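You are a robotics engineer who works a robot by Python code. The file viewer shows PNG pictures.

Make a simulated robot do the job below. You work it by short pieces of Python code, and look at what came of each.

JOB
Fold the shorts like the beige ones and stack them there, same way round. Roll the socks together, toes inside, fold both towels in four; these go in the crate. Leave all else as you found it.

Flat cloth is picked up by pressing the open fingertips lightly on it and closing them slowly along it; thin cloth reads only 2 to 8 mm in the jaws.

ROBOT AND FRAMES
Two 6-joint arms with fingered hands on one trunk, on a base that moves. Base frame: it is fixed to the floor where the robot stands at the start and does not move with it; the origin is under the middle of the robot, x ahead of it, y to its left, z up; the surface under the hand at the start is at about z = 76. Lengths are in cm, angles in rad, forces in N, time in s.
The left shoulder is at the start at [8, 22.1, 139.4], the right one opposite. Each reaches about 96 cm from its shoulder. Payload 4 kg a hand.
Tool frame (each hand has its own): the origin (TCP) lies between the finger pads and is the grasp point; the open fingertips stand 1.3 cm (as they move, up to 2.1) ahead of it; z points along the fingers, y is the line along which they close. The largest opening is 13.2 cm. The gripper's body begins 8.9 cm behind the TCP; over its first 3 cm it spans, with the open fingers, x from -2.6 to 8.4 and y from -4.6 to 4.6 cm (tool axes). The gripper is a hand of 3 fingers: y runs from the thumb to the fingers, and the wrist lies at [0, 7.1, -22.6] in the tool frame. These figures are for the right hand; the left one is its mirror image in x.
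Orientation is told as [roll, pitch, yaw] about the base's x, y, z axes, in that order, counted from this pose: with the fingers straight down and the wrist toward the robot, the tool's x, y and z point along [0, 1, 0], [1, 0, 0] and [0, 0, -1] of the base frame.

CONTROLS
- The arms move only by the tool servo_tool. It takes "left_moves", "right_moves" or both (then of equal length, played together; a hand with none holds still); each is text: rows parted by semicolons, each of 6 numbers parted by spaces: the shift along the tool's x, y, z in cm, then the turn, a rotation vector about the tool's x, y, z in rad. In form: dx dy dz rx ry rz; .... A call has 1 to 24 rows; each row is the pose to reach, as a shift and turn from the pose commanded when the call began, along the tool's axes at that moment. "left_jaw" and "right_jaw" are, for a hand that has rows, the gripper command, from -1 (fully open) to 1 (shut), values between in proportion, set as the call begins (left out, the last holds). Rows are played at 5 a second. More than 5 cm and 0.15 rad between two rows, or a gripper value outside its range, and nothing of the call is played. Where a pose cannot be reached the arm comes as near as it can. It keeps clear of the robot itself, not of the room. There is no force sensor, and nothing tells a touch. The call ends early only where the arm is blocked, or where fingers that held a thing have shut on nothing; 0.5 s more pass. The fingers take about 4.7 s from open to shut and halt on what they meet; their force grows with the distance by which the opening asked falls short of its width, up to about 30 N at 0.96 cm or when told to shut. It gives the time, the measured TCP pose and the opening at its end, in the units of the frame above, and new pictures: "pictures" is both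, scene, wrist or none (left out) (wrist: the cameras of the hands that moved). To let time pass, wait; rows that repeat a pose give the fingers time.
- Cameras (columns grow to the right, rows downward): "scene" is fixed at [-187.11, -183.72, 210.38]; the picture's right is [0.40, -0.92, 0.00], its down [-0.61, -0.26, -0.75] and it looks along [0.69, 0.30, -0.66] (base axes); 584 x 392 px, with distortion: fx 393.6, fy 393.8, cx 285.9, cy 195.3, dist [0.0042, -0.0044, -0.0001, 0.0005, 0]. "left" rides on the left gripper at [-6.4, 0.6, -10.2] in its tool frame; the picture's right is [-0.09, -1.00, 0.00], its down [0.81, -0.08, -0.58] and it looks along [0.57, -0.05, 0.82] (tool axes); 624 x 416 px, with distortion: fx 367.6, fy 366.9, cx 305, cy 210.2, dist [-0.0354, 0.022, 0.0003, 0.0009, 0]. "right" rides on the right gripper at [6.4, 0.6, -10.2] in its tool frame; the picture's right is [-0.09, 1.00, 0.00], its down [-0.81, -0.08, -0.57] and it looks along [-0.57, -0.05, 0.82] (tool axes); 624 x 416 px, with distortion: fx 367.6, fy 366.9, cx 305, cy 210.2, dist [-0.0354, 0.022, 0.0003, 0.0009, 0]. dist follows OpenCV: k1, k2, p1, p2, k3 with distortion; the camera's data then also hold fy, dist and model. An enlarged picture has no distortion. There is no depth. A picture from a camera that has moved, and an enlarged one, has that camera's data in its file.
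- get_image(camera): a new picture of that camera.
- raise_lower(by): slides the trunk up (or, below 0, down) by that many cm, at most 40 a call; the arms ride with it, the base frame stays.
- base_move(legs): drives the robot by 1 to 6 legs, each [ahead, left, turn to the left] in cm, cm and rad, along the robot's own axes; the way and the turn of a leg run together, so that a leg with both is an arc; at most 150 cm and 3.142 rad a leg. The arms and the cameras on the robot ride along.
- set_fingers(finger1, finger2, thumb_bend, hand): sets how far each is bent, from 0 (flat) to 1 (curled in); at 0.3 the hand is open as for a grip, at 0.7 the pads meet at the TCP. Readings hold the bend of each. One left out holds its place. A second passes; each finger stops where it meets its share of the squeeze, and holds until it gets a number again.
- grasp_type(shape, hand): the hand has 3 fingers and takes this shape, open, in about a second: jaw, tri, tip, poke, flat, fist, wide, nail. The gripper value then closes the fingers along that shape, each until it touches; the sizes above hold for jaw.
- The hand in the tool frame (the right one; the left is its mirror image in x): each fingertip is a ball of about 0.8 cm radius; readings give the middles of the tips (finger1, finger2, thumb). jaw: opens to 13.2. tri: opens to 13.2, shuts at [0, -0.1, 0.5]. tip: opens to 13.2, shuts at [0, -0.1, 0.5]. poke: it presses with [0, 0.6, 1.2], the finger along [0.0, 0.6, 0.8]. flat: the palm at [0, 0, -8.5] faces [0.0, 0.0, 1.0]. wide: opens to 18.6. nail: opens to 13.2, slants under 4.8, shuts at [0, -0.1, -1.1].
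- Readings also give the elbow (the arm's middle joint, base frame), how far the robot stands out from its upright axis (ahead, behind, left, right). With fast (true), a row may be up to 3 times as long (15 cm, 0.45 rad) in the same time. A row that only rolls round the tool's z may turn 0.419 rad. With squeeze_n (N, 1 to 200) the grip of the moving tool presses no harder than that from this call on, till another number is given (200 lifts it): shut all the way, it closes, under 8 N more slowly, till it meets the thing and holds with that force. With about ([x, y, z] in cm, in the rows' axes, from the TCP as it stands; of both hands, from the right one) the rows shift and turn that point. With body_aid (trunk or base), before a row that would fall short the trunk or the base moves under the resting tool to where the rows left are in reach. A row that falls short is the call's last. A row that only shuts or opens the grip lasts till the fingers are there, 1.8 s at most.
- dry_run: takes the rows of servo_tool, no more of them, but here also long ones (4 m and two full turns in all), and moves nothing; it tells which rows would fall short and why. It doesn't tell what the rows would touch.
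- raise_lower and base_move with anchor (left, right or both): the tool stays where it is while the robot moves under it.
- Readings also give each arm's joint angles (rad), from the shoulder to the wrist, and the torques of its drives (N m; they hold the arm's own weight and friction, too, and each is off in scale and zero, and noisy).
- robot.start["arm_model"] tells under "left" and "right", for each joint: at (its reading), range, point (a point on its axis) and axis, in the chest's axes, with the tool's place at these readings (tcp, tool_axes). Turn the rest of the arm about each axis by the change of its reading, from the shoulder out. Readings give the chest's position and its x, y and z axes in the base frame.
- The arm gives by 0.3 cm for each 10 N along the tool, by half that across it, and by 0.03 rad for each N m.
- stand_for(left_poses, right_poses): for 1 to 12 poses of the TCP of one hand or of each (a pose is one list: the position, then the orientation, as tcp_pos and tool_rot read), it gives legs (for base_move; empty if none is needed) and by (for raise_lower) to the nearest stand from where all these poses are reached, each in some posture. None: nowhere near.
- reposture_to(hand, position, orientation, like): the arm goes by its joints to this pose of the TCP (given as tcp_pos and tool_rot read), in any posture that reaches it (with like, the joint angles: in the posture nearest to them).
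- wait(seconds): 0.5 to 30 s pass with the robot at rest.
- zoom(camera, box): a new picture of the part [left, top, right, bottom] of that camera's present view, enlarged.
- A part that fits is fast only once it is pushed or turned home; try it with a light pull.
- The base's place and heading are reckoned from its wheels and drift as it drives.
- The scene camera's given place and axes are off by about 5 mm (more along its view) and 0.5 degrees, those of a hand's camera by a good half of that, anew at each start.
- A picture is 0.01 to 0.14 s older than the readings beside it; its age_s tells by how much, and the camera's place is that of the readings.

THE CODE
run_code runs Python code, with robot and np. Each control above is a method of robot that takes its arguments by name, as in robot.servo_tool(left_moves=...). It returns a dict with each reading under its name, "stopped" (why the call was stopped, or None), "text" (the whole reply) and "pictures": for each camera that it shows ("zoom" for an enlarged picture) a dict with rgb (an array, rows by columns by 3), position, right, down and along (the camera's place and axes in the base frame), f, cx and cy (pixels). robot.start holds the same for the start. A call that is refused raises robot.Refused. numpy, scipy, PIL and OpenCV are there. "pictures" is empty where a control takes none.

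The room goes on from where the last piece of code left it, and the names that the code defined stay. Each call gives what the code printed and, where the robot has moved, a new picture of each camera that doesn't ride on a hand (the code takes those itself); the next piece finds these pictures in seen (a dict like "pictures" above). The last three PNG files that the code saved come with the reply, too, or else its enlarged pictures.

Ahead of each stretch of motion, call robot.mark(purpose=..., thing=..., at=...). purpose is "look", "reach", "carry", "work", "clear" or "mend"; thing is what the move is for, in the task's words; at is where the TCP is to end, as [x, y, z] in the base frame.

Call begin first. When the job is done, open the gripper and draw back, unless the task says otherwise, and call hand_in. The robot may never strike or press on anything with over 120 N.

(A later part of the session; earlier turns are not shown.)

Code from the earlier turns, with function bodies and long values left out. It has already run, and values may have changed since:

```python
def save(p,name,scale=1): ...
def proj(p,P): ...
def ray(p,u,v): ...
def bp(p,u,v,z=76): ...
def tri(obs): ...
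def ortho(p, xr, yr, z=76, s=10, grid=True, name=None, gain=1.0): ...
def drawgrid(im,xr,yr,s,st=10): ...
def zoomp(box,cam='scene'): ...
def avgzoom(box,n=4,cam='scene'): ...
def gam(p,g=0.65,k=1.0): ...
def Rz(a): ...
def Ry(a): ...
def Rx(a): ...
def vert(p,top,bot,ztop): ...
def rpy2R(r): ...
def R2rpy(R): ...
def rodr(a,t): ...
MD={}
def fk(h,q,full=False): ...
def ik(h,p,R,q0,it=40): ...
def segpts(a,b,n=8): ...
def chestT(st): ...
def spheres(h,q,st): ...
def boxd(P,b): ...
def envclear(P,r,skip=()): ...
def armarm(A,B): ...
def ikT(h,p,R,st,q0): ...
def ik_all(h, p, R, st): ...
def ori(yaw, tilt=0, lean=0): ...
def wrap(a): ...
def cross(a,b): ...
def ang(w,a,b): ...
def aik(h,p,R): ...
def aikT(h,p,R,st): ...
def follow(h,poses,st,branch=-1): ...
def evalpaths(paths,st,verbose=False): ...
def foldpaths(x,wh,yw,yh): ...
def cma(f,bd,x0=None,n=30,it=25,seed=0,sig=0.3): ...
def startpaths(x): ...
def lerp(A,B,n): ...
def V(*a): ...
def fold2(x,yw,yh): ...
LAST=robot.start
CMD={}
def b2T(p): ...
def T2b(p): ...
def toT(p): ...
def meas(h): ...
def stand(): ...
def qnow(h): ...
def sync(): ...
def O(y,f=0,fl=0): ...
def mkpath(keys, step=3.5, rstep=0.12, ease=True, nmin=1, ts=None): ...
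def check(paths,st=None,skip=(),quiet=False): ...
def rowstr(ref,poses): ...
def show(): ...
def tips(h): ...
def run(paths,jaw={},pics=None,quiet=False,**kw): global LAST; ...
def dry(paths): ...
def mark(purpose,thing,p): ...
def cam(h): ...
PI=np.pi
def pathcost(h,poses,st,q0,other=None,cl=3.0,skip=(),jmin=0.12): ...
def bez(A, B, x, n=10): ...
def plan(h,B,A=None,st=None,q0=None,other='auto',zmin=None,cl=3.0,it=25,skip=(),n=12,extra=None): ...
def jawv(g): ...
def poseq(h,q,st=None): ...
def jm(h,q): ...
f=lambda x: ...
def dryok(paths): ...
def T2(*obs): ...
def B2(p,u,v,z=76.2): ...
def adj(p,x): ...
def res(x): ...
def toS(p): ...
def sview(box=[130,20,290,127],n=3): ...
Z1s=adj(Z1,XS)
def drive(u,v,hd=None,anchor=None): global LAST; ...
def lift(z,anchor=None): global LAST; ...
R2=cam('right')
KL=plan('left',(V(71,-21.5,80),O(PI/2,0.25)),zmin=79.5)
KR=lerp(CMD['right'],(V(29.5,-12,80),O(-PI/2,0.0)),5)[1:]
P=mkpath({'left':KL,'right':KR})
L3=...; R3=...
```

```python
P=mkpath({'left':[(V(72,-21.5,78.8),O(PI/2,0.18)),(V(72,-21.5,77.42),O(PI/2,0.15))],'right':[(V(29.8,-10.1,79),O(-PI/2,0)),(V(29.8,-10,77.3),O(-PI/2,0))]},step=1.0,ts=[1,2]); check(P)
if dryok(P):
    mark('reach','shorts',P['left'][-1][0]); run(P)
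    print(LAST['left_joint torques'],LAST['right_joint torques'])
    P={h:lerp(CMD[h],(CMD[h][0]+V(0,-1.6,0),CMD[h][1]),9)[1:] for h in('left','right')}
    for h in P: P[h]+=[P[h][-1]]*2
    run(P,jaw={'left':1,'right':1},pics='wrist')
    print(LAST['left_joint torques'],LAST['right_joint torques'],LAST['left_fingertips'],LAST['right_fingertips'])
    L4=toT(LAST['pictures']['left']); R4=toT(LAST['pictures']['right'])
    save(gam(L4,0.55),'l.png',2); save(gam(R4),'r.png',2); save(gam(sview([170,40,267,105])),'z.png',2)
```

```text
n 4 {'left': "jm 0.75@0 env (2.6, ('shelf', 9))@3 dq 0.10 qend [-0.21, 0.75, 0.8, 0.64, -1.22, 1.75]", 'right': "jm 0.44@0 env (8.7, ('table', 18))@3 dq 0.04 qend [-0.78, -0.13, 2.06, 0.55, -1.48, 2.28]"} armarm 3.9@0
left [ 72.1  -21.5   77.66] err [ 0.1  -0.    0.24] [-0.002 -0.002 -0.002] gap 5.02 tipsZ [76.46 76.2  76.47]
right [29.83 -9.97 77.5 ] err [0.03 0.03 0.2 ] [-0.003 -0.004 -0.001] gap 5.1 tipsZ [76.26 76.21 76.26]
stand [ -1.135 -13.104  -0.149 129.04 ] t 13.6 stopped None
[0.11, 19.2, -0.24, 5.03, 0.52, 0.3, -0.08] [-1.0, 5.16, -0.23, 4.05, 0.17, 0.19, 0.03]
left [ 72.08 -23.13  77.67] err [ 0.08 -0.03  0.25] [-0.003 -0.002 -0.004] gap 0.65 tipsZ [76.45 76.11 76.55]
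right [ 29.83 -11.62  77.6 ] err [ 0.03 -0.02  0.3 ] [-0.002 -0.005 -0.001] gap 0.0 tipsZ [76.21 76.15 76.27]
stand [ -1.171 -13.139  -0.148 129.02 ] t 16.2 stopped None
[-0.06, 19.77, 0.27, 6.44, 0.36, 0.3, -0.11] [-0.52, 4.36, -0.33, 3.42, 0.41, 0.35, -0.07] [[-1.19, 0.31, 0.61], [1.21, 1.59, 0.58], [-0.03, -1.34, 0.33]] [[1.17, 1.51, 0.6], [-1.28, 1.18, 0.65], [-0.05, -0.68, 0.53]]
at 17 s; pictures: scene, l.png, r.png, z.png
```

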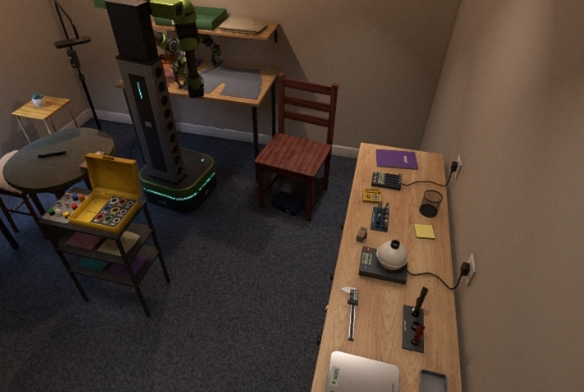

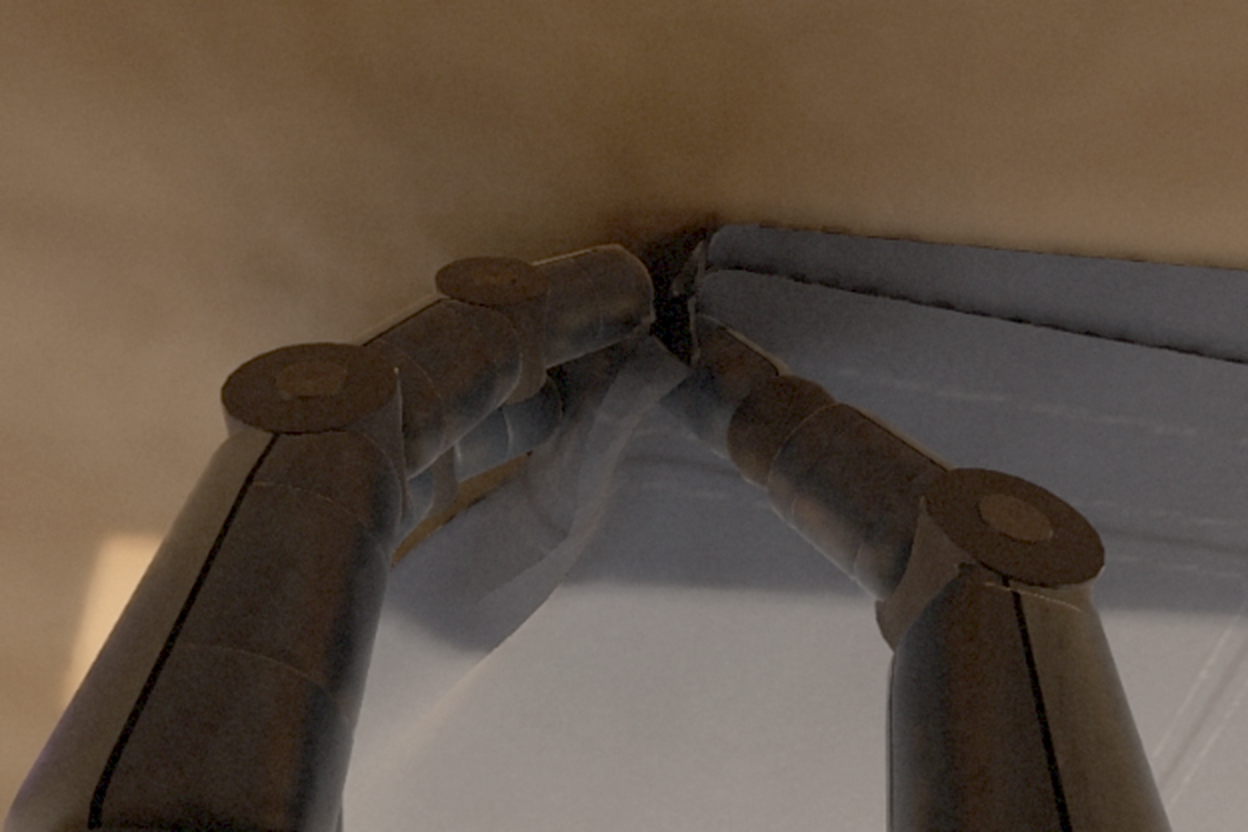

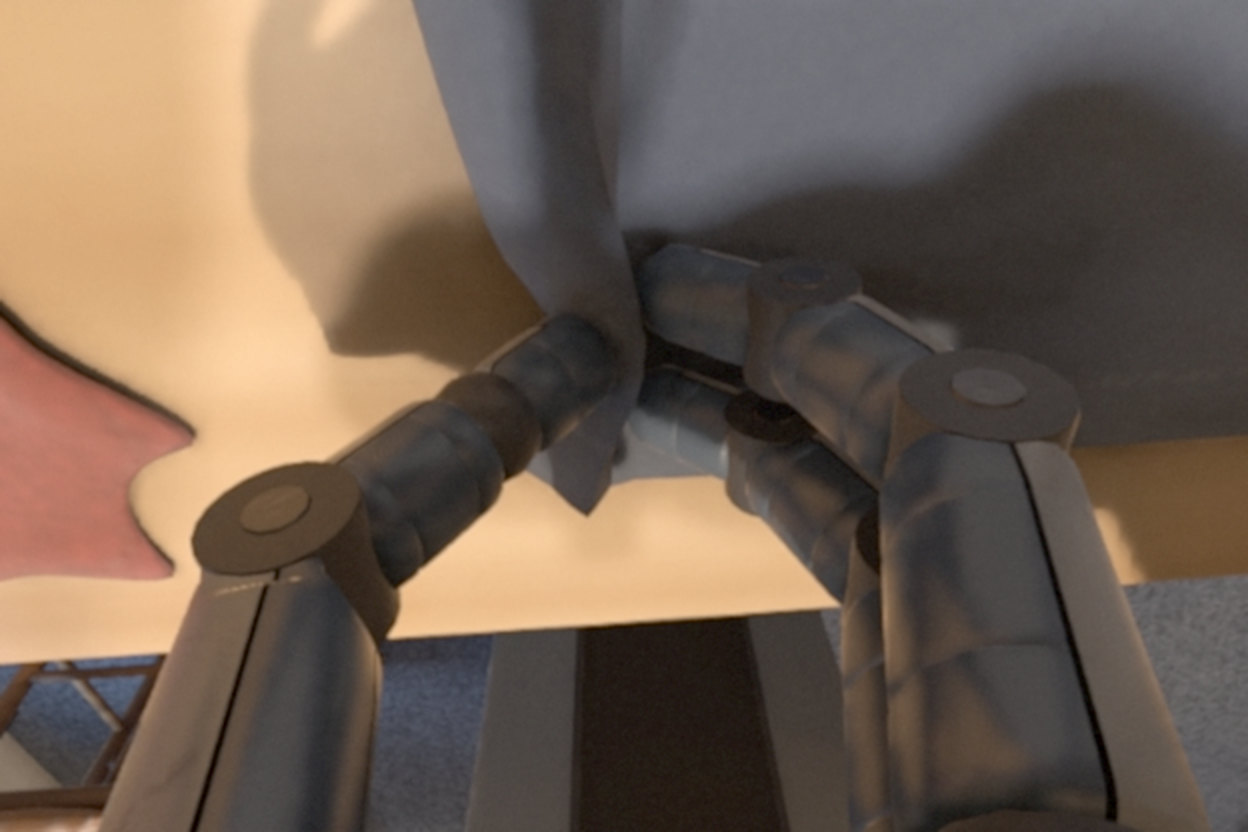

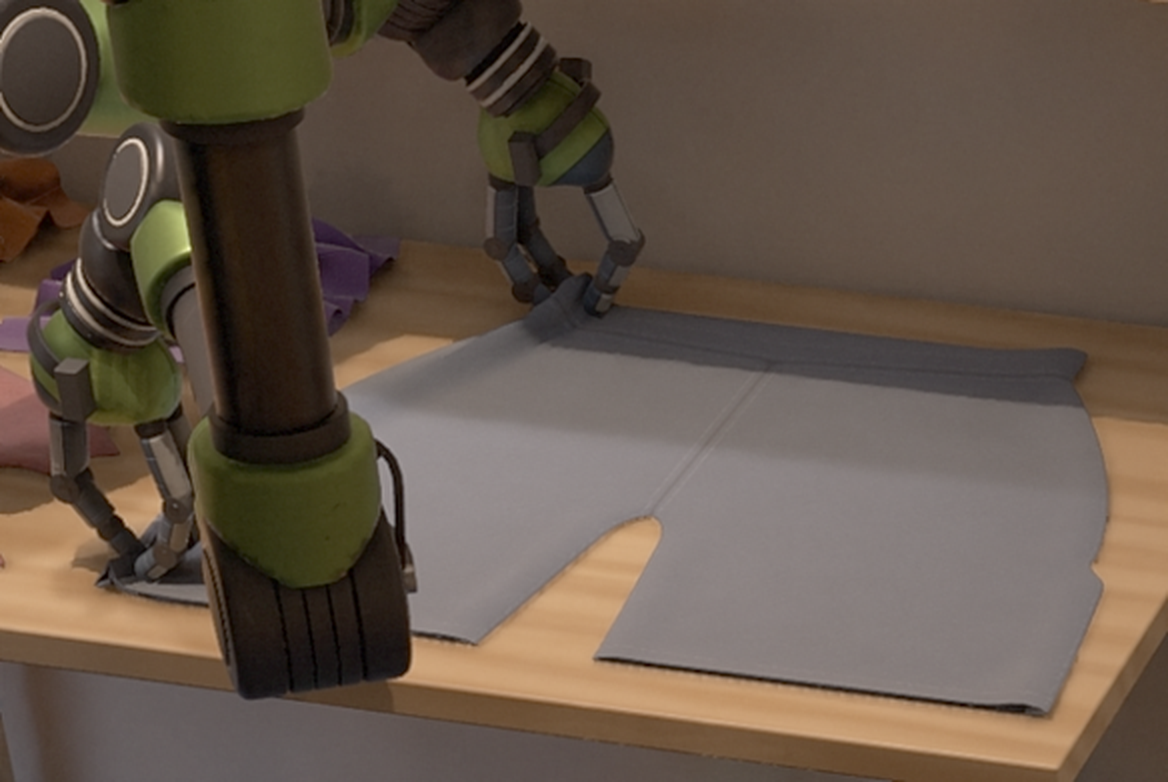

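```python
def simcheck(seq):
    # seq: list of (stand, {hand:[poses]})
    q={h:qnow(h) for h in('left','right')}
    for st,paths in seq:
        SP={};rep={}
        for h,ps in paths.items():
            qs=[]
            for p,R in ps:
                s=aikT(h,p,R,st)
                if not s: print(h,'unreach',p); return
                x=min(s,key=lambda x:np.abs(wrap(x-q[h])).sum()); q[h]=q[h]+wrap(x-q[h]); qs.append(q[h])
            SP[h]=[spheres(h,x,st) for x in qs]; J=[jm(h,x) for x in qs]; E=[envclear(*s) for s in SP[h]]; ie=int(np.argmin([e[0] for e in E]))
            rep[h]=f"jm {min(J):.2f}@{int(np.argmin(J))} env {E[ie]}@{ie} q {np.round(qs[-1],2).tolist()}"
        print(rep,'aa',round(min(armarm(a,b) for a,b in zip(SP['left'],SP['right'])),1) if len(SP)==2 else '')
P=mkpath({'left':[(V(72,-23.6,80.5),O(PI/2,0.45,-0.05)),(V(72,-26,85),O(PI/2,0.8,-0.1))],'right':[(V(29.8,-14.5,86),O(-PI/2,0.12,0.2)),(V(30,-25.5,94),O(-PI/2,0.35,0.5))]},step=2.5,rstep=0.08,ts=[1,2])
check(P)
stB=(-1.5,-39.5,-0.149,129); dB=V(-0.3,-26.3,0)
A={h:(P[h][-1][0]+dB,P[h][-1][1]) for h in P}
simcheck([(stand(),P),(stB,{'left':lerp(A['left'],(V(72,-55.5,79),O(PI/2,0.7,0.7)),6),'right':lerp(A['right'],(V(30,-66.5,79),O(-PI/2,0.36,0.1)),6)})])
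print(dryok(P))
```

```text
n 11 {'left': "jm 0.79@0 env (2.9, ('shelf', 9))@0 dq 0.09 qend [-0.35, 0.39, 1.41, 0.5, -0.81, 1.65]", 'right': "jm 0.00@10 env (9.8, ('table', 18))@0 dq 0.16 qend [0.15, -0.39, 2.56, 1.3, -1.77, 1.82]"} armarm 3.5@3
{'left': "jm 0.79@0 env (2.9, ('shelf', 9))@0 q [-0.35, 0.39, 1.41, 0.5, -0.81, 1.65]", 'right': "jm 0.00@10 env (9.8, ('table', 18))@0 q [0.15, -0.39, 2.56, 1.3, -1.77, 1.82]"} aa 3.5
{'left': "jm 0.44@5 env (1.3, ('brR', 14))@5 q [-0.58, 0.87, 0.48, -0.31, -0.9, 1.98]", 'right': "jm 0.00@0 env (8.4, ('chair', 19))@5 q [0.46, -0.4, 2.26, 0.91, -1.95, 1.17]"} aa 14.2
True
at 17 s; pictures: scene
```

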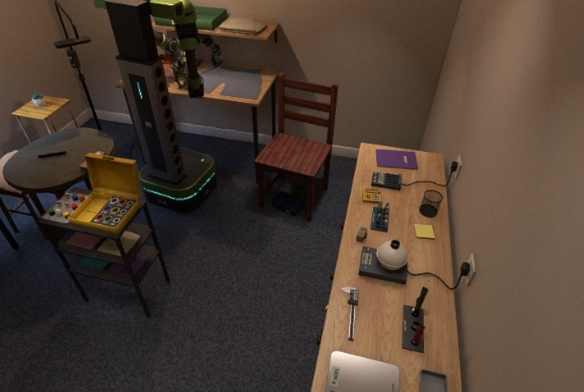

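```python
P=mkpath({'left':[(V(72,-23.6,80.5),O(PI/2,0.45,-0.05)),(V(72,-26,85),O(PI/2,0.8,-0.1))],'right':[(V(29.8,-14.5,85),O(-PI/2,0.08,0.2)),(V(30,-24.5,91),O(-PI/2,0.22,0.48))]},step=2.5,rstep=0.08,ts=[1,2])
check(P)
def looks(box=[170,20,285,97],g=0.65):
    global Lc,Rc_,Zc
    Lc=cam('left'); Rc_=cam('right'); Zc=sview(box)
    save(gam(Lc,g),'l.png',2); save(gam(Rc_,g),'r.png',2); save(gam(Zc),'z.png',2)
if dryok(P):
    mark('work','shorts',P['left'][-1][0]); run(P); looks()
```

```text
n 9 {'left': "jm 0.81@0 env (3.1, ('shelf', 9))@0 dq 0.10 qend [-0.35, 0.39, 1.41, 0.5, -0.81, 1.65]", 'right': "jm 0.10@8 env (10.0, ('table', 18))@0 dq 0.16 qend [0.07, -0.35, 2.47, 1.27, -1.8, 1.87]"} armarm 3.8@2
left [ 71.96 -26.03  84.97] err [-0.04 -0.03 -0.03] [0.001 0.002 0.   ] gap 0.16 tipsZ [84.71 82.9  84.11]
right [ 30.   -24.52  90.98] err [-0.   -0.02 -0.02] [ 0.002 -0.    -0.003] gap 0.0 tipsZ [89.49 89.   89.96]
stand [ -1.118 -13.188  -0.149 129.02 ] t 19.2 stopped None
at 20 s; pictures: scene, l.png, r.png, z.png
```

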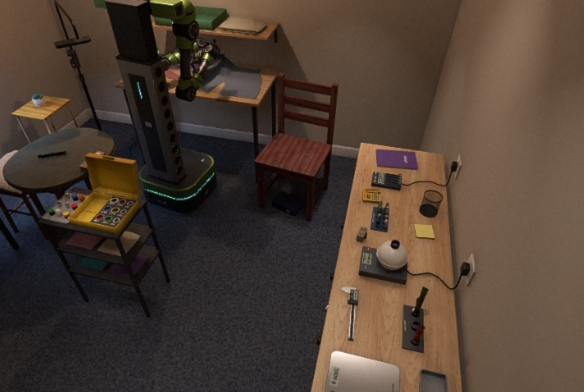

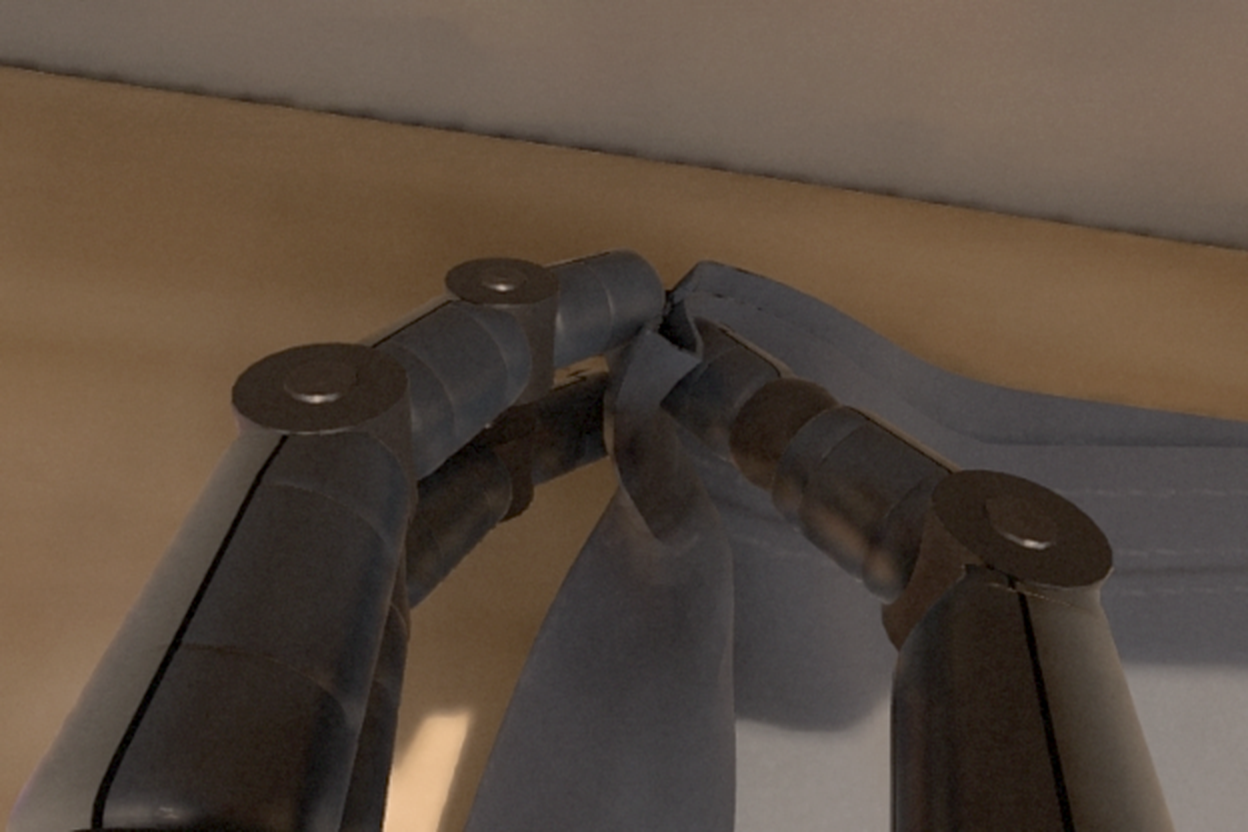

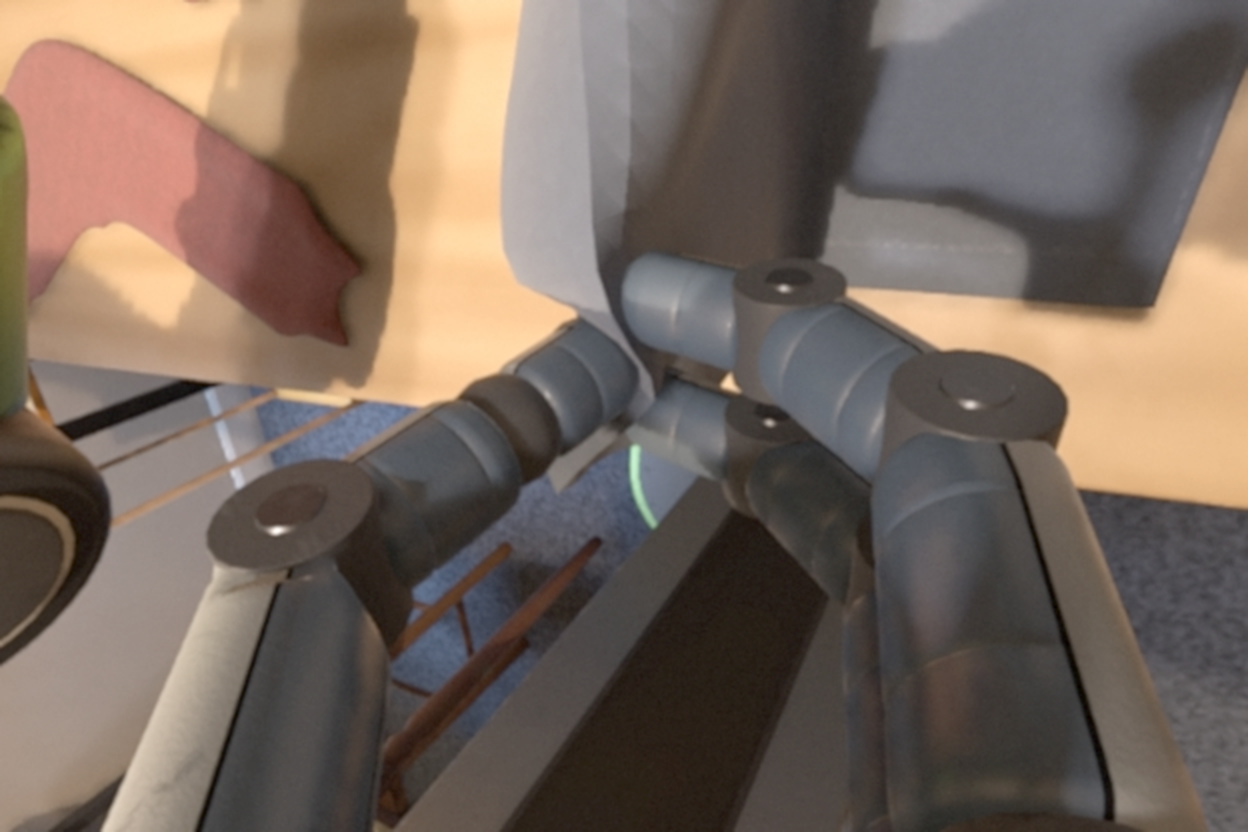

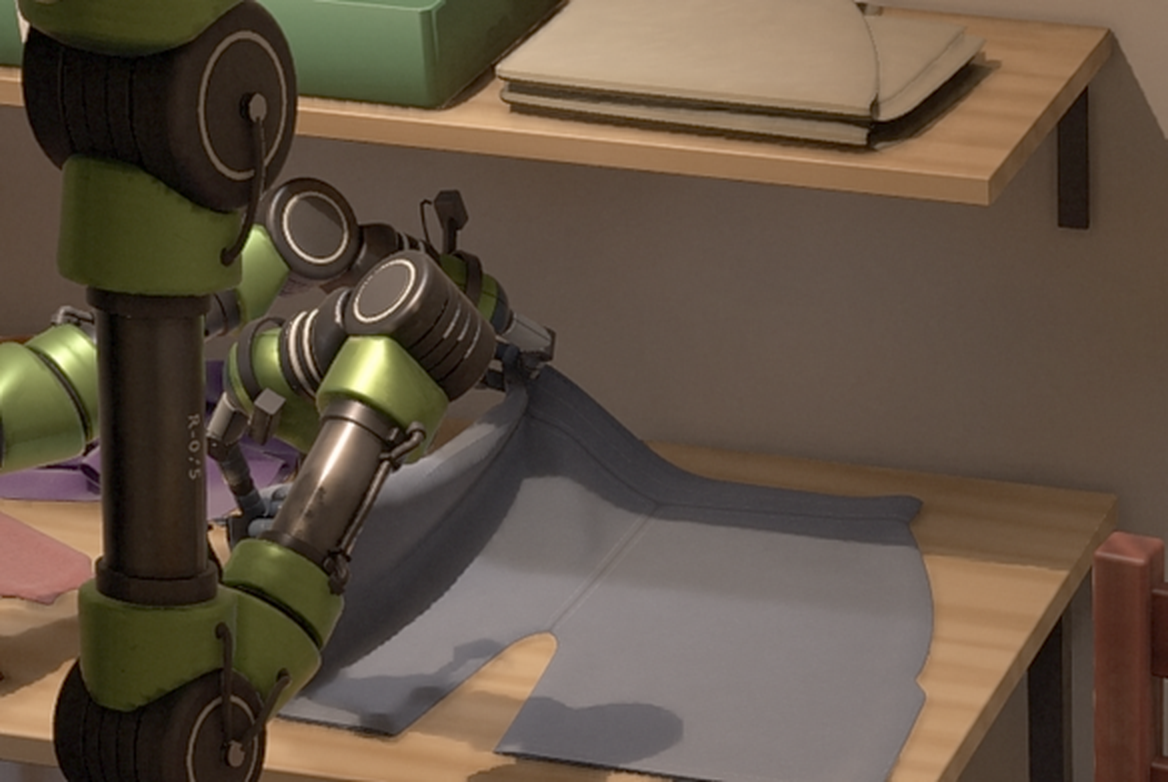

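```python
print('wall line',B2(Lc,10,66,76),B2(Lc,1240,247,76))
mark('work','shorts',V(72,-50,85)); drive(-1.3,-37.2); looks()
```

```text
wall line [81.5 -9.9 76. ] [ 81.6 -50.   76. ]
left [ 71.93 -50.32  84.94] err [0. 0. 0.] [0. 0. 0.] gap 0.16 tipsZ [84.68 82.87 84.08]
right [ 29.97 -48.94  90.97] err [0. 0. 0.] [0. 0. 0.] gap 0.0 tipsZ [89.48 89.   89.95]
stand [ -1.189 -37.683  -0.146 129.02 ] t 21.9 stopped None
at 22 s; pictures: scene, l.png, r.png, z.png
```

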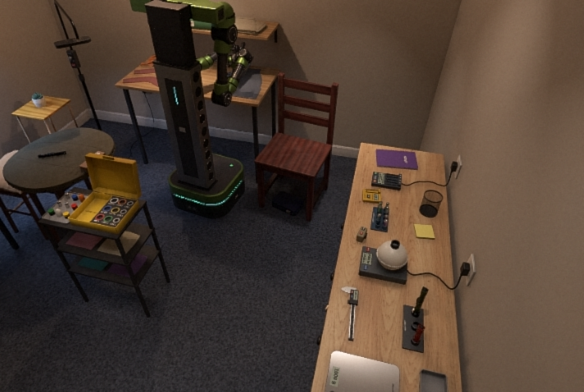

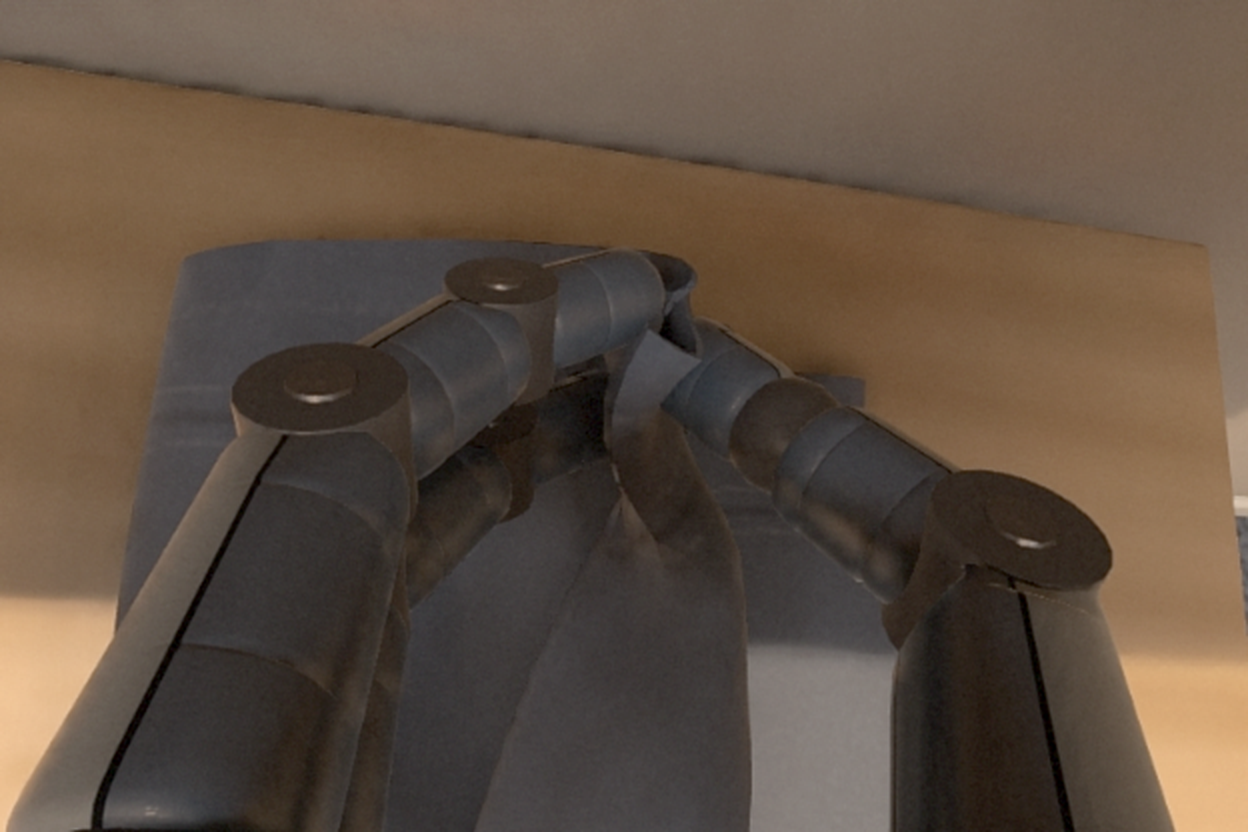

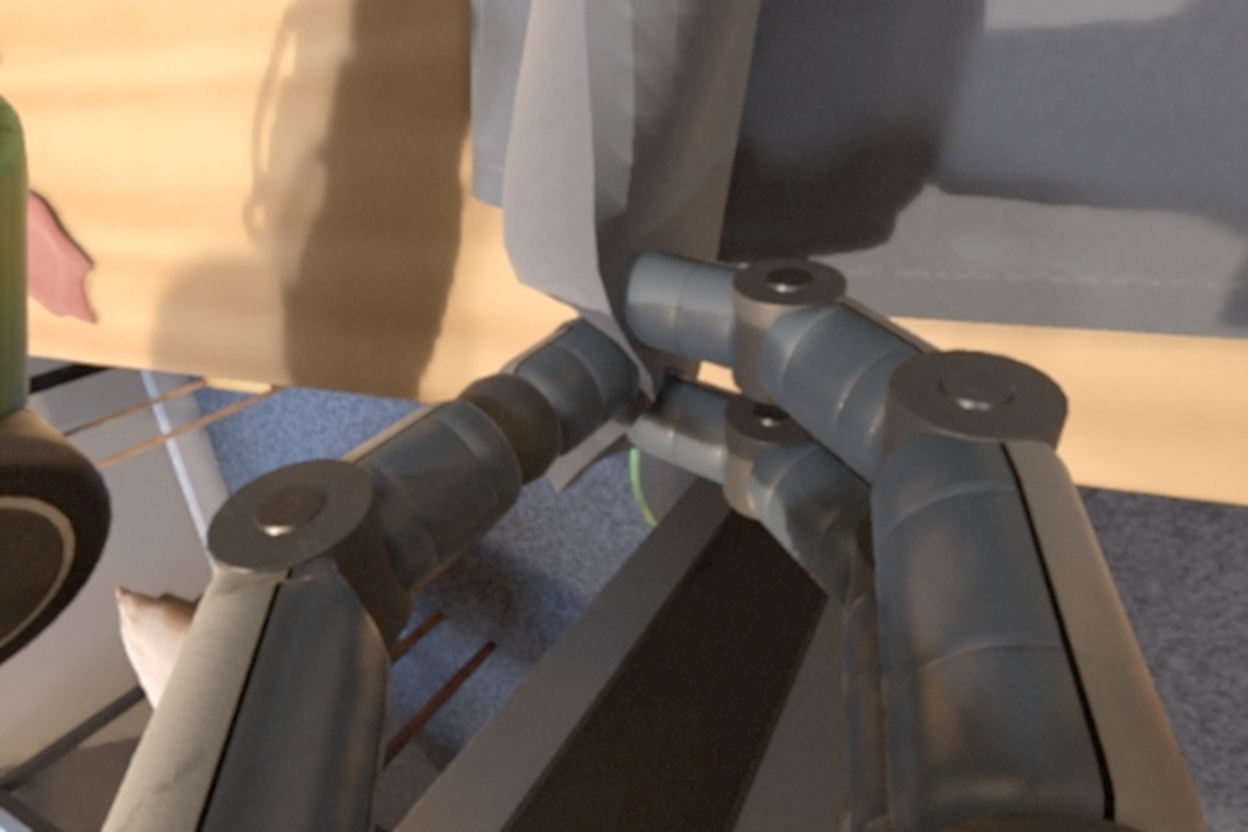

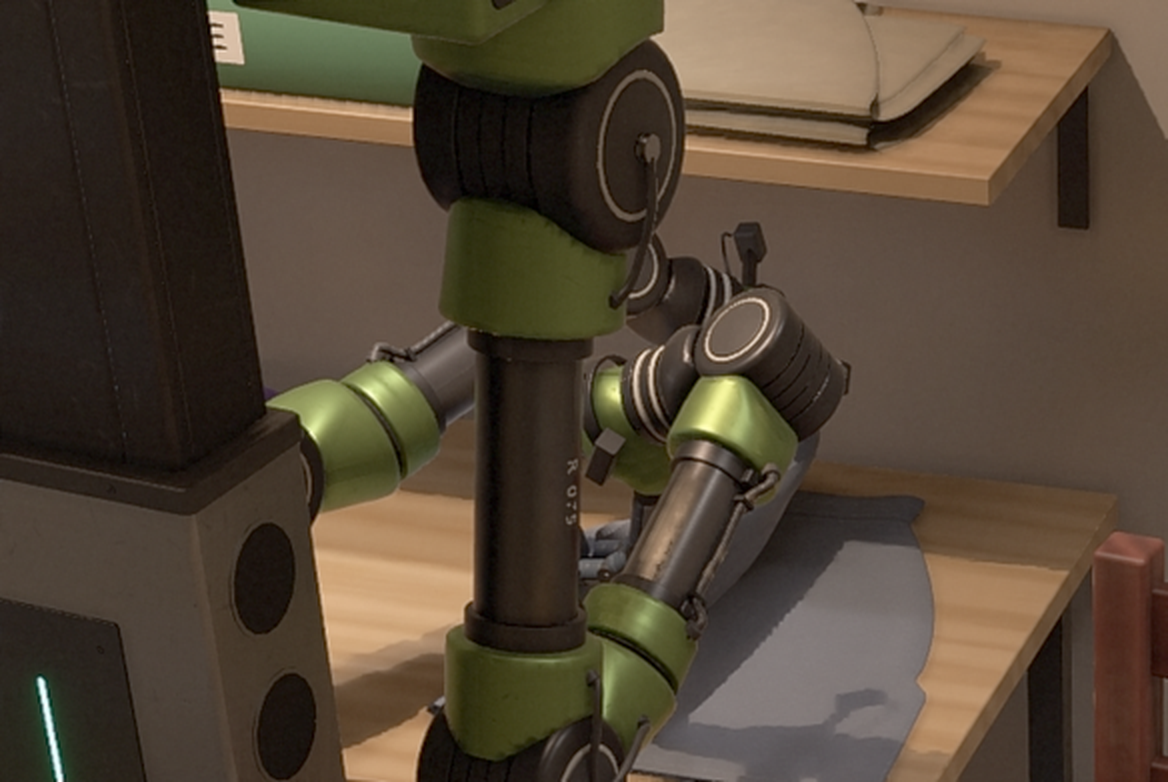

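```python
print('table corner',B2(Lc,1207,243,76),B2(Lc,10,60,76),'waist R',B2(Lc,865,380,77.3),'fold',B2(Lc,185,258,77.5),B2(Lc,120,610,77.3))
print('hem',B2(Rc_,900,318,76.4),B2(Rc_,1240,337,76.4),'edge',B2(Rc_,1240,505,76),B2(Rc_,300,388,76),'sock tip',B2(Rc_,93,262,76.15),'left leg',B2(Rc_,472,200,77))
for fl,f,yw_ in [(0.7,0.7,0),(0.9,0.8,0),(1.0,0.6,0),(1.0,0.9,0)]:
    P=mkpath({'left':[(V(72,-53.6,79.5),O(PI/2+yw_,f,fl))]}); check(P)
for fl,f,yw_ in [(0.1,0.4,0),(0.3,0.5,0),(0.5,0.6,0),(0.7,0.8,0),(0.9,0.8,0),(0.9,0.5,0.3),(0.9,0.8,0.3),(0.9,0.8,-0.3)]:
    P=mkpath({'right':[(V(30,-65.5,79.5),O(-PI/2+yw_,f,fl))]}); print(fl,f,yw_,end=' '); check(P)
```

```text
table corner [ 81.6 -72.7  76. ] [ 81.5 -34.1  76. ] waist R [ 74.7 -58.8  77.3] fold [ 75.9 -40.2  77.5] [ 67.1 -40.1  77.3]
hem [ 27.2 -51.3  76.4] [ 27.1 -59.9  76.4] edge [ 21.9 -60.9  76. ] [ 21.8 -20.1  76. ] sock tip [28.8 -3.3 76.2] left leg [ 31.5 -35.2  77. ]
n 7 {'left': "jm 0.52@6 env (2.7, ('brR', 14))@6 dq 0.21 qend [-0.58, 0.84, 0.55, -0.3, -0.94, 1.96]"} armarm 5.7@5
left UNREACHABLE 8 [ 72.  -53.6  79.5]
left UNREACHABLE 7 [ 72.  -53.1  80.4]
left UNREACHABLE 9 [ 72.  -53.6  79.5]
0.1 0.4 0 n 6 {'right': "jm 0.02@5 env (9.5, ('chair', 19))@5 dq 0.16 qend [0.52, -0.41, 2.27, 0.93, -1.97, 1.11]"} armarm 14.5@0
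0.3 0.5 0 n 6 {'right': "jm -0.03@5 env (7.7, ('chair', 19))@5 dq 0.17 qend [0.7, -0.4, 2.17, 1.15, -2.04, 1.04]"} armarm 14.7@0
0.5 0.6 0 n 6 {'right': "jm -0.08@5 env (6.5, ('chair', 19))@5 dq 0.18 qend [0.83, -0.38, 2.05, 1.34, -2.09, 1.01]"} armarm 14.8@0
0.7 0.8 0 n 6 {'right': "jm -0.19@2 env (6.0, ('table', 18))@5 dq 0.21 qend [0.96, -0.4, 1.9, 1.54, -2.1, 0.92]"} armarm 15.0@0
0.9 0.8 0 n 6 {'right': "jm -0.16@2 env (4.9, ('table', 18))@5 dq 0.21 qend [0.99, -0.36, 1.78, 1.68, -2.12, 1.03]"} armarm 15.1@0
0.9 0.5 0.3 n 6 {'right': "jm -0.33@5 env (3.9, ('chair', 19))@5 dq 0.18 qend [0.82, -0.19, 1.75, 1.56, -2.34, 1.01]"} armarm 15.1@0
0.9 0.8 0.3 n 6 {'right': "jm -0.23@5 env (4.9, ('table', 18))@5 dq 0.23 qend [0.95, -0.32, 1.79, 1.57, -2.24, 0.77]"} armarm 15.1@0
0.9 0.8 -0.3 n 8 {'right': "jm -0.20@3 env (4.9, ('table', 18))@7 dq 0.16 qend [1.02, -0.4, 1.78, 1.75, -1.99, 1.27]"} armarm 14.5@0
at 22 s; pictures: none, as the robot has not moved
```

```python
P=mkpath({'left':[(V(72,-52.3,82.5),O(PI/2,0.7,0.3)),(V(72,-53.6,79.6),O(PI/2,0.6,0.6))],'right':[(V(30.2,-59.5,86.5),O(-PI/2-0.1,0.4,0.25)),(V(30.5,-65.5,79.3),O(-PI/2-0.2,0.42,0.1))]},step=2.5,rstep=0.08,ts=[1,2]); check(P)
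if dryok(P):
    mark('work','shorts',P['right'][-1][0]); run(P); looks([185,45,282,110])
```

```text
n 11 {'left': "jm 0.54@10 env (3.2, ('shelf', 14))@3 dq 0.12 qend [-0.55, 0.86, 0.57, -0.17, -0.98, 1.96]", 'right': "jm -0.08@10 env (8.3, ('chair', 19))@10 dq 0.09 qend [0.55, -0.45, 2.27, 0.98, -1.83, 1.22]"} armarm 13.6@0
right hand would fall short: row 4, 5, 6, 7, 8, 9, 10, 11 (row 4: the arm would meet the robot's body; short by 0.9 cm and 0.017 rad; the last pose is in reach with the trunk moved by -5.0 cm; with body_aid the robot looks for a place from which the rows are in reach)
at 22 s; pictures: scene
```

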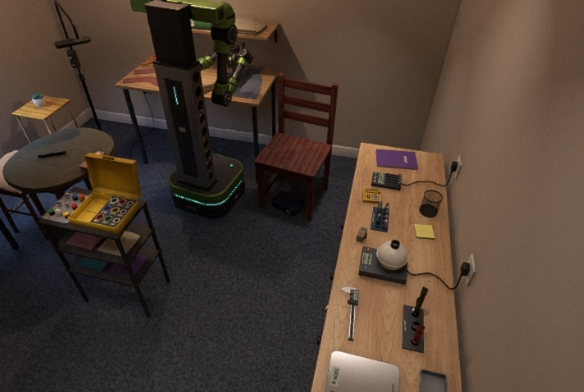

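```python
def qpath(h,ps,st=None):
    st=st or stand(); q=qnow(h); out=[]
    for p,R in ps:
        x=min(aikT(h,p,R,st),key=lambda x:np.abs(wrap(x-q)).sum()); q=q+wrap(x-q); out.append(q)
    return out
print([(np.round(fk('right',q,True)[2][2],1).tolist(),round(jm('right',q),2)) for q in qpath('right',P['right'])[:6]])
for yw_,f,fl in [(-0.1,0.2,0),(-0.2,0.15,0.05),(-0.1,0.25,-0.1),(0,0.3,-0.15),(-0.3,0.1,0.1)]:
    P=mkpath({'right':[(V(30.2,-59.5,86.5),O(-PI/2+yw_*0.7,f*0.5+0.05,0.15+fl)),(V(30.5,-65.5,79.3),O(-PI/2+yw_,f,fl))]},step=2.5,rstep=0.08,ts=[1,2]); print(yw_,f,fl,end=' '); check(P); print(dryok(P))
```

```text
[([-1.8, -20.9, -36.4], 0.09), ([-2.1, -20.2, -36.3], 0.09), ([-2.5, -19.4, -36.2], 0.09), ([-2.9, -18.5, -36.0], 0.1), ([-3.4, -17.6, -35.7], np.float64(0.05)), ([-3.5, -16.9, -35.6], np.float64(-0.01))]
-0.1 0.2 0 n 9 {'right': "jm -0.05@4 env (9.1, ('chair', 16))@8 dq 0.10 qend [0.35, -0.33, 2.27, 0.8, -1.96, 1.41]"} armarm 14.2@0
right hand would fall short: row 4, 5, 6 (row 4: joint 5 at its end (1 is at the shoulder); short by 1.1 cm and 0.035 rad; another posture of the arm reaches the last pose; with body_aid the robot looks for a place from which the rows are in reach)

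False
-0.2 0.15 0.05 n 9 {'right': "jm -0.03@4 env (8.2, ('chair', 16))@8 dq 0.08 qend [0.38, -0.31, 2.25, 0.85, -1.95, 1.53]"} armarm 14.3@0
right hand would fall short: row 5, 6 (row 5: joint 5 at its end (1 is at the shoulder); short by 2.7 cm and 0.052 rad; another posture of the arm reaches the last pose; with body_aid the robot looks for a place from which the rows are in reach)

False
-0.1 0.25 -0.1 n 11 {'right': "jm -0.01@5 env (10.2, ('chair', 20))@10 dq 0.10 qend [0.29, -0.39, 2.32, 0.7, -1.87, 1.36]"} armarm 13.9@0
True
0 0.3 -0.15 n 13 {'right': "jm -0.02@5 env (10.1, ('table', 18))@12 dq 0.10 qend [0.26, -0.41, 2.34, 0.64, -1.86, 1.25]"} armarm 13.7@0
right hand would fall short: row 6, 7 (row 6: joint 5 at its end (1 is at the shoulder); short by 1.1 cm and 0.052 rad; another posture of the arm reaches the last pose; with body_aid the robot looks for a place from which the rows are in reach)

False
-0.3 0.1 0.1 n 9 {'right': "jm -0.01@4 env (7.3, ('chair', 19))@8 dq 0.07 qend [0.4, -0.29, 2.22, 0.89, -1.95, 1.65]"} armarm 14.3@0
True
at 22 s; pictures: scene
```

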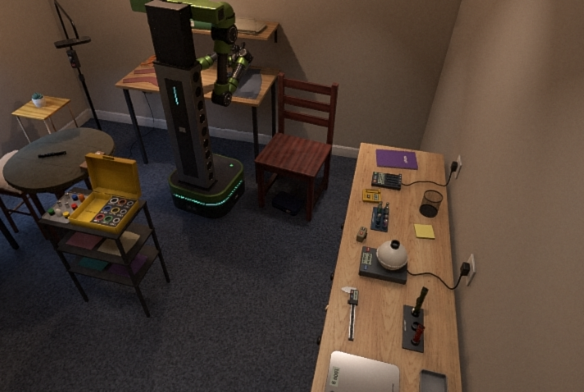

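```python
def jm(h,q):
    rg=MD[h]['rng']; j=float(np.minimum(q-rg[:,0],rg[:,1]-q).min())
    if q[1]<0.1:
        m=MD[h]; e=m['pt'][1]+rodr(m['ax'][0],q[0]-m['at'][0])@rodr(m['ax'][1],q[1]-m['at'][1])@m['a']
        d=boxd(e[None],([-25,-10,-100],[-8,10,0]))[0]; j=min(j,float(d-9.9)*0.08)
    return j
P=mkpath({'left':[(V(72,-52.3,82.5),O(PI/2,0.7,0.3)),(V(72,-53.6,79.6),O(PI/2,0.6,0.6))],'right':[(V(30.4,-59.5,86),O(-PI/2-0.27,0.12,0.22)),(V(30.6,-65.5,79.3),O(-PI/2-0.35,0.12,0.08))]},step=2.5,rstep=0.08,ts=[1,2]); check(P)
if dryok(P):
    mark('work','shorts',P['right'][-1][0]); run(P); looks([185,45,282,110])
```

```text
n 11 {'left': "jm 0.54@10 env (3.2, ('shelf', 14))@3 dq 0.12 qend [-0.55, 0.86, 0.57, -0.17, -0.98, 1.96]", 'right': "jm 0.05@5 env (7.2, ('chair', 19))@10 dq 0.06 qend [0.4, -0.31, 2.24, 0.87, -1.89, 1.66]"} armarm 13.4@0
left [ 72.01 -53.57  79.61] err [0.01 0.03 0.01] [0.002 0.001 0.001] gap 0.18 tipsZ [79.07 78.17 77.89]
right [ 30.57 -65.46  79.37] err [-0.03  0.04  0.07] [0.001 0.001 0.001] gap 0.0 tipsZ [78.14 77.87 78.26]
stand [ -1.16  -37.627  -0.146 129.02 ] t 25.2 stopped None
at 26 s; pictures: scene, l.png, r.png, z.png
```

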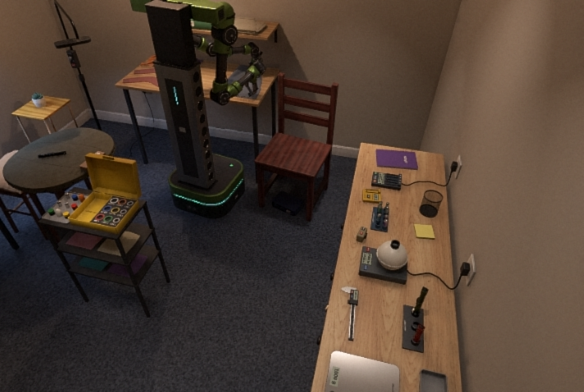

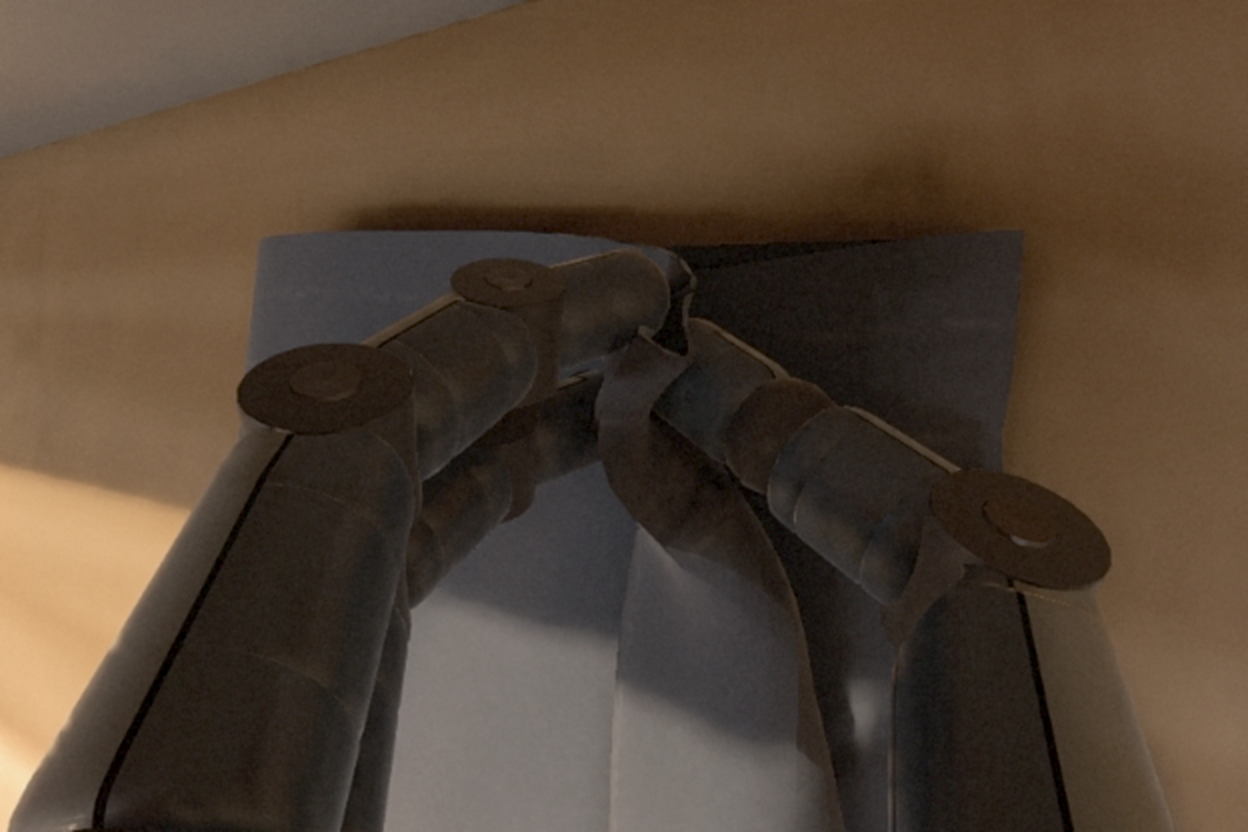

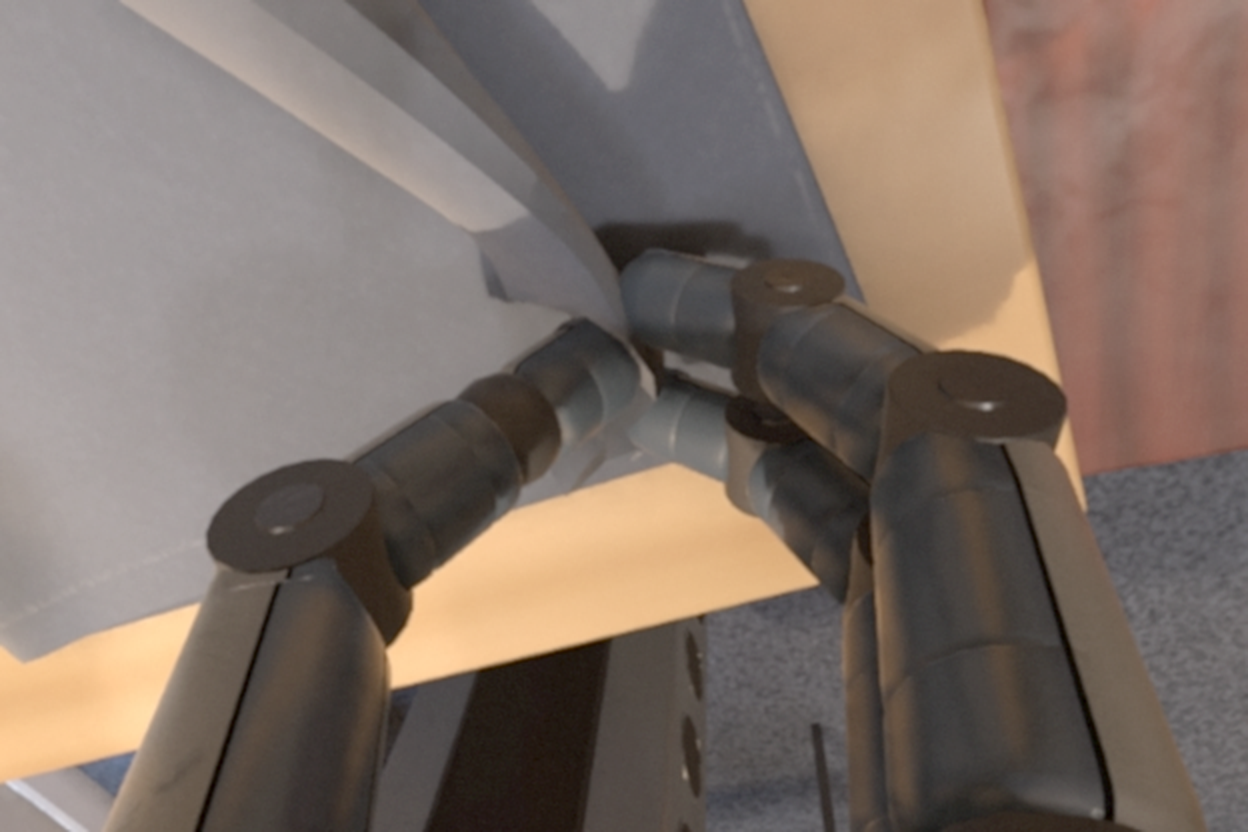

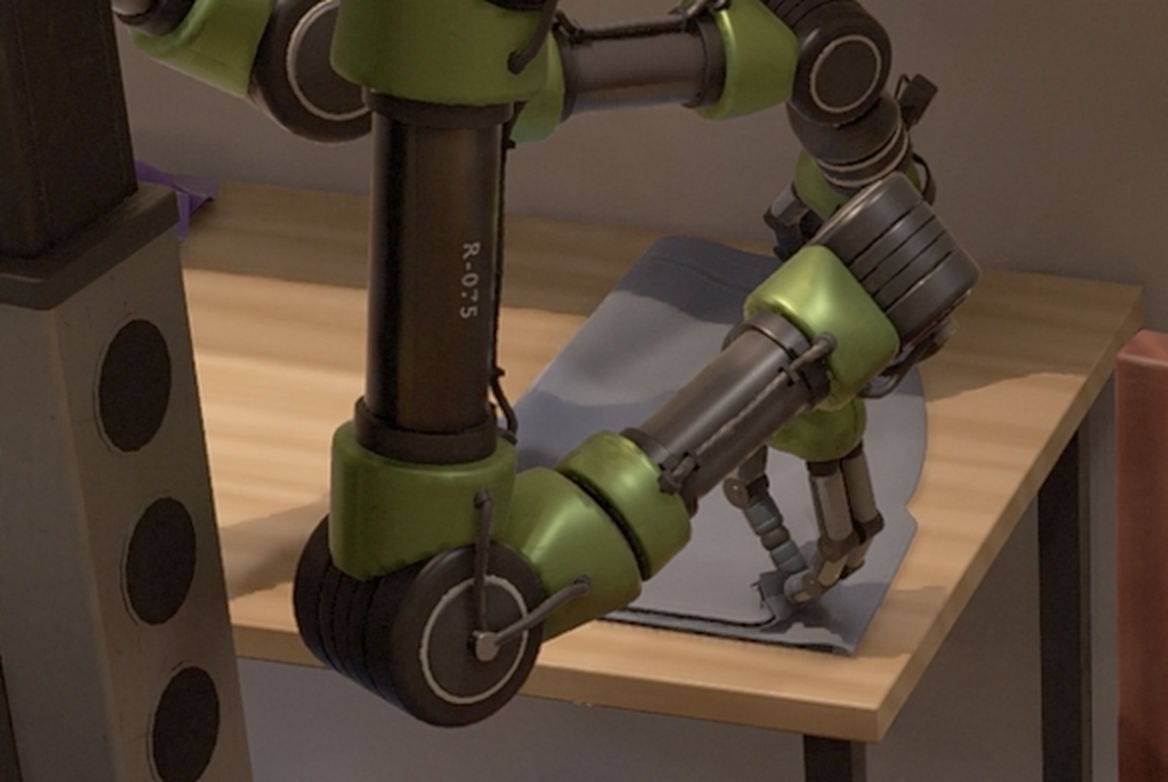

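```python
P=mkpath({'left':[(V(72,-55.8,79.5),O(PI/2,0.5,0.2))],'right':[(V(30.6,-67.6,79.0),O(-PI/2-0.3,0.12,0.0))]},step=0.4,rstep=0.06,nmin=8); check(P)
if dryok(P):
    mark('work','shorts',P['right'][-1][0]); run(P,jaw={'left':jawv(4),'right':jawv(4)}); looks([185,45,282,110])
```

```text
n 8 {'left': "jm 0.57@0 env (3.2, ('shelf', 11))@0 dq 0.06 qend [-0.47, 0.74, 0.83, 0.24, -0.95, 1.88]", 'right': "jm 0.08@7 env (6.3, ('chair', 19))@7 dq 0.01 qend [0.41, -0.29, 2.24, 0.8, -1.93, 1.58]"} armarm 20.7@0
left [ 72.   -55.75  79.53] err [0.   0.05 0.03] [-0.001  0.003  0.004] gap 4.03 tipsZ [79.39 78.39 77.81]
right [ 30.58 -67.53  79.03] err [-0.02  0.07  0.03] [ 0.003 -0.    -0.004] gap 4.16 tipsZ [77.76 77.41 77.89]
stand [ -1.152 -37.638  -0.146 129.02 ] t 27.8 stopped None
at 28 s; pictures: scene, l.png, r.png, z.png
```

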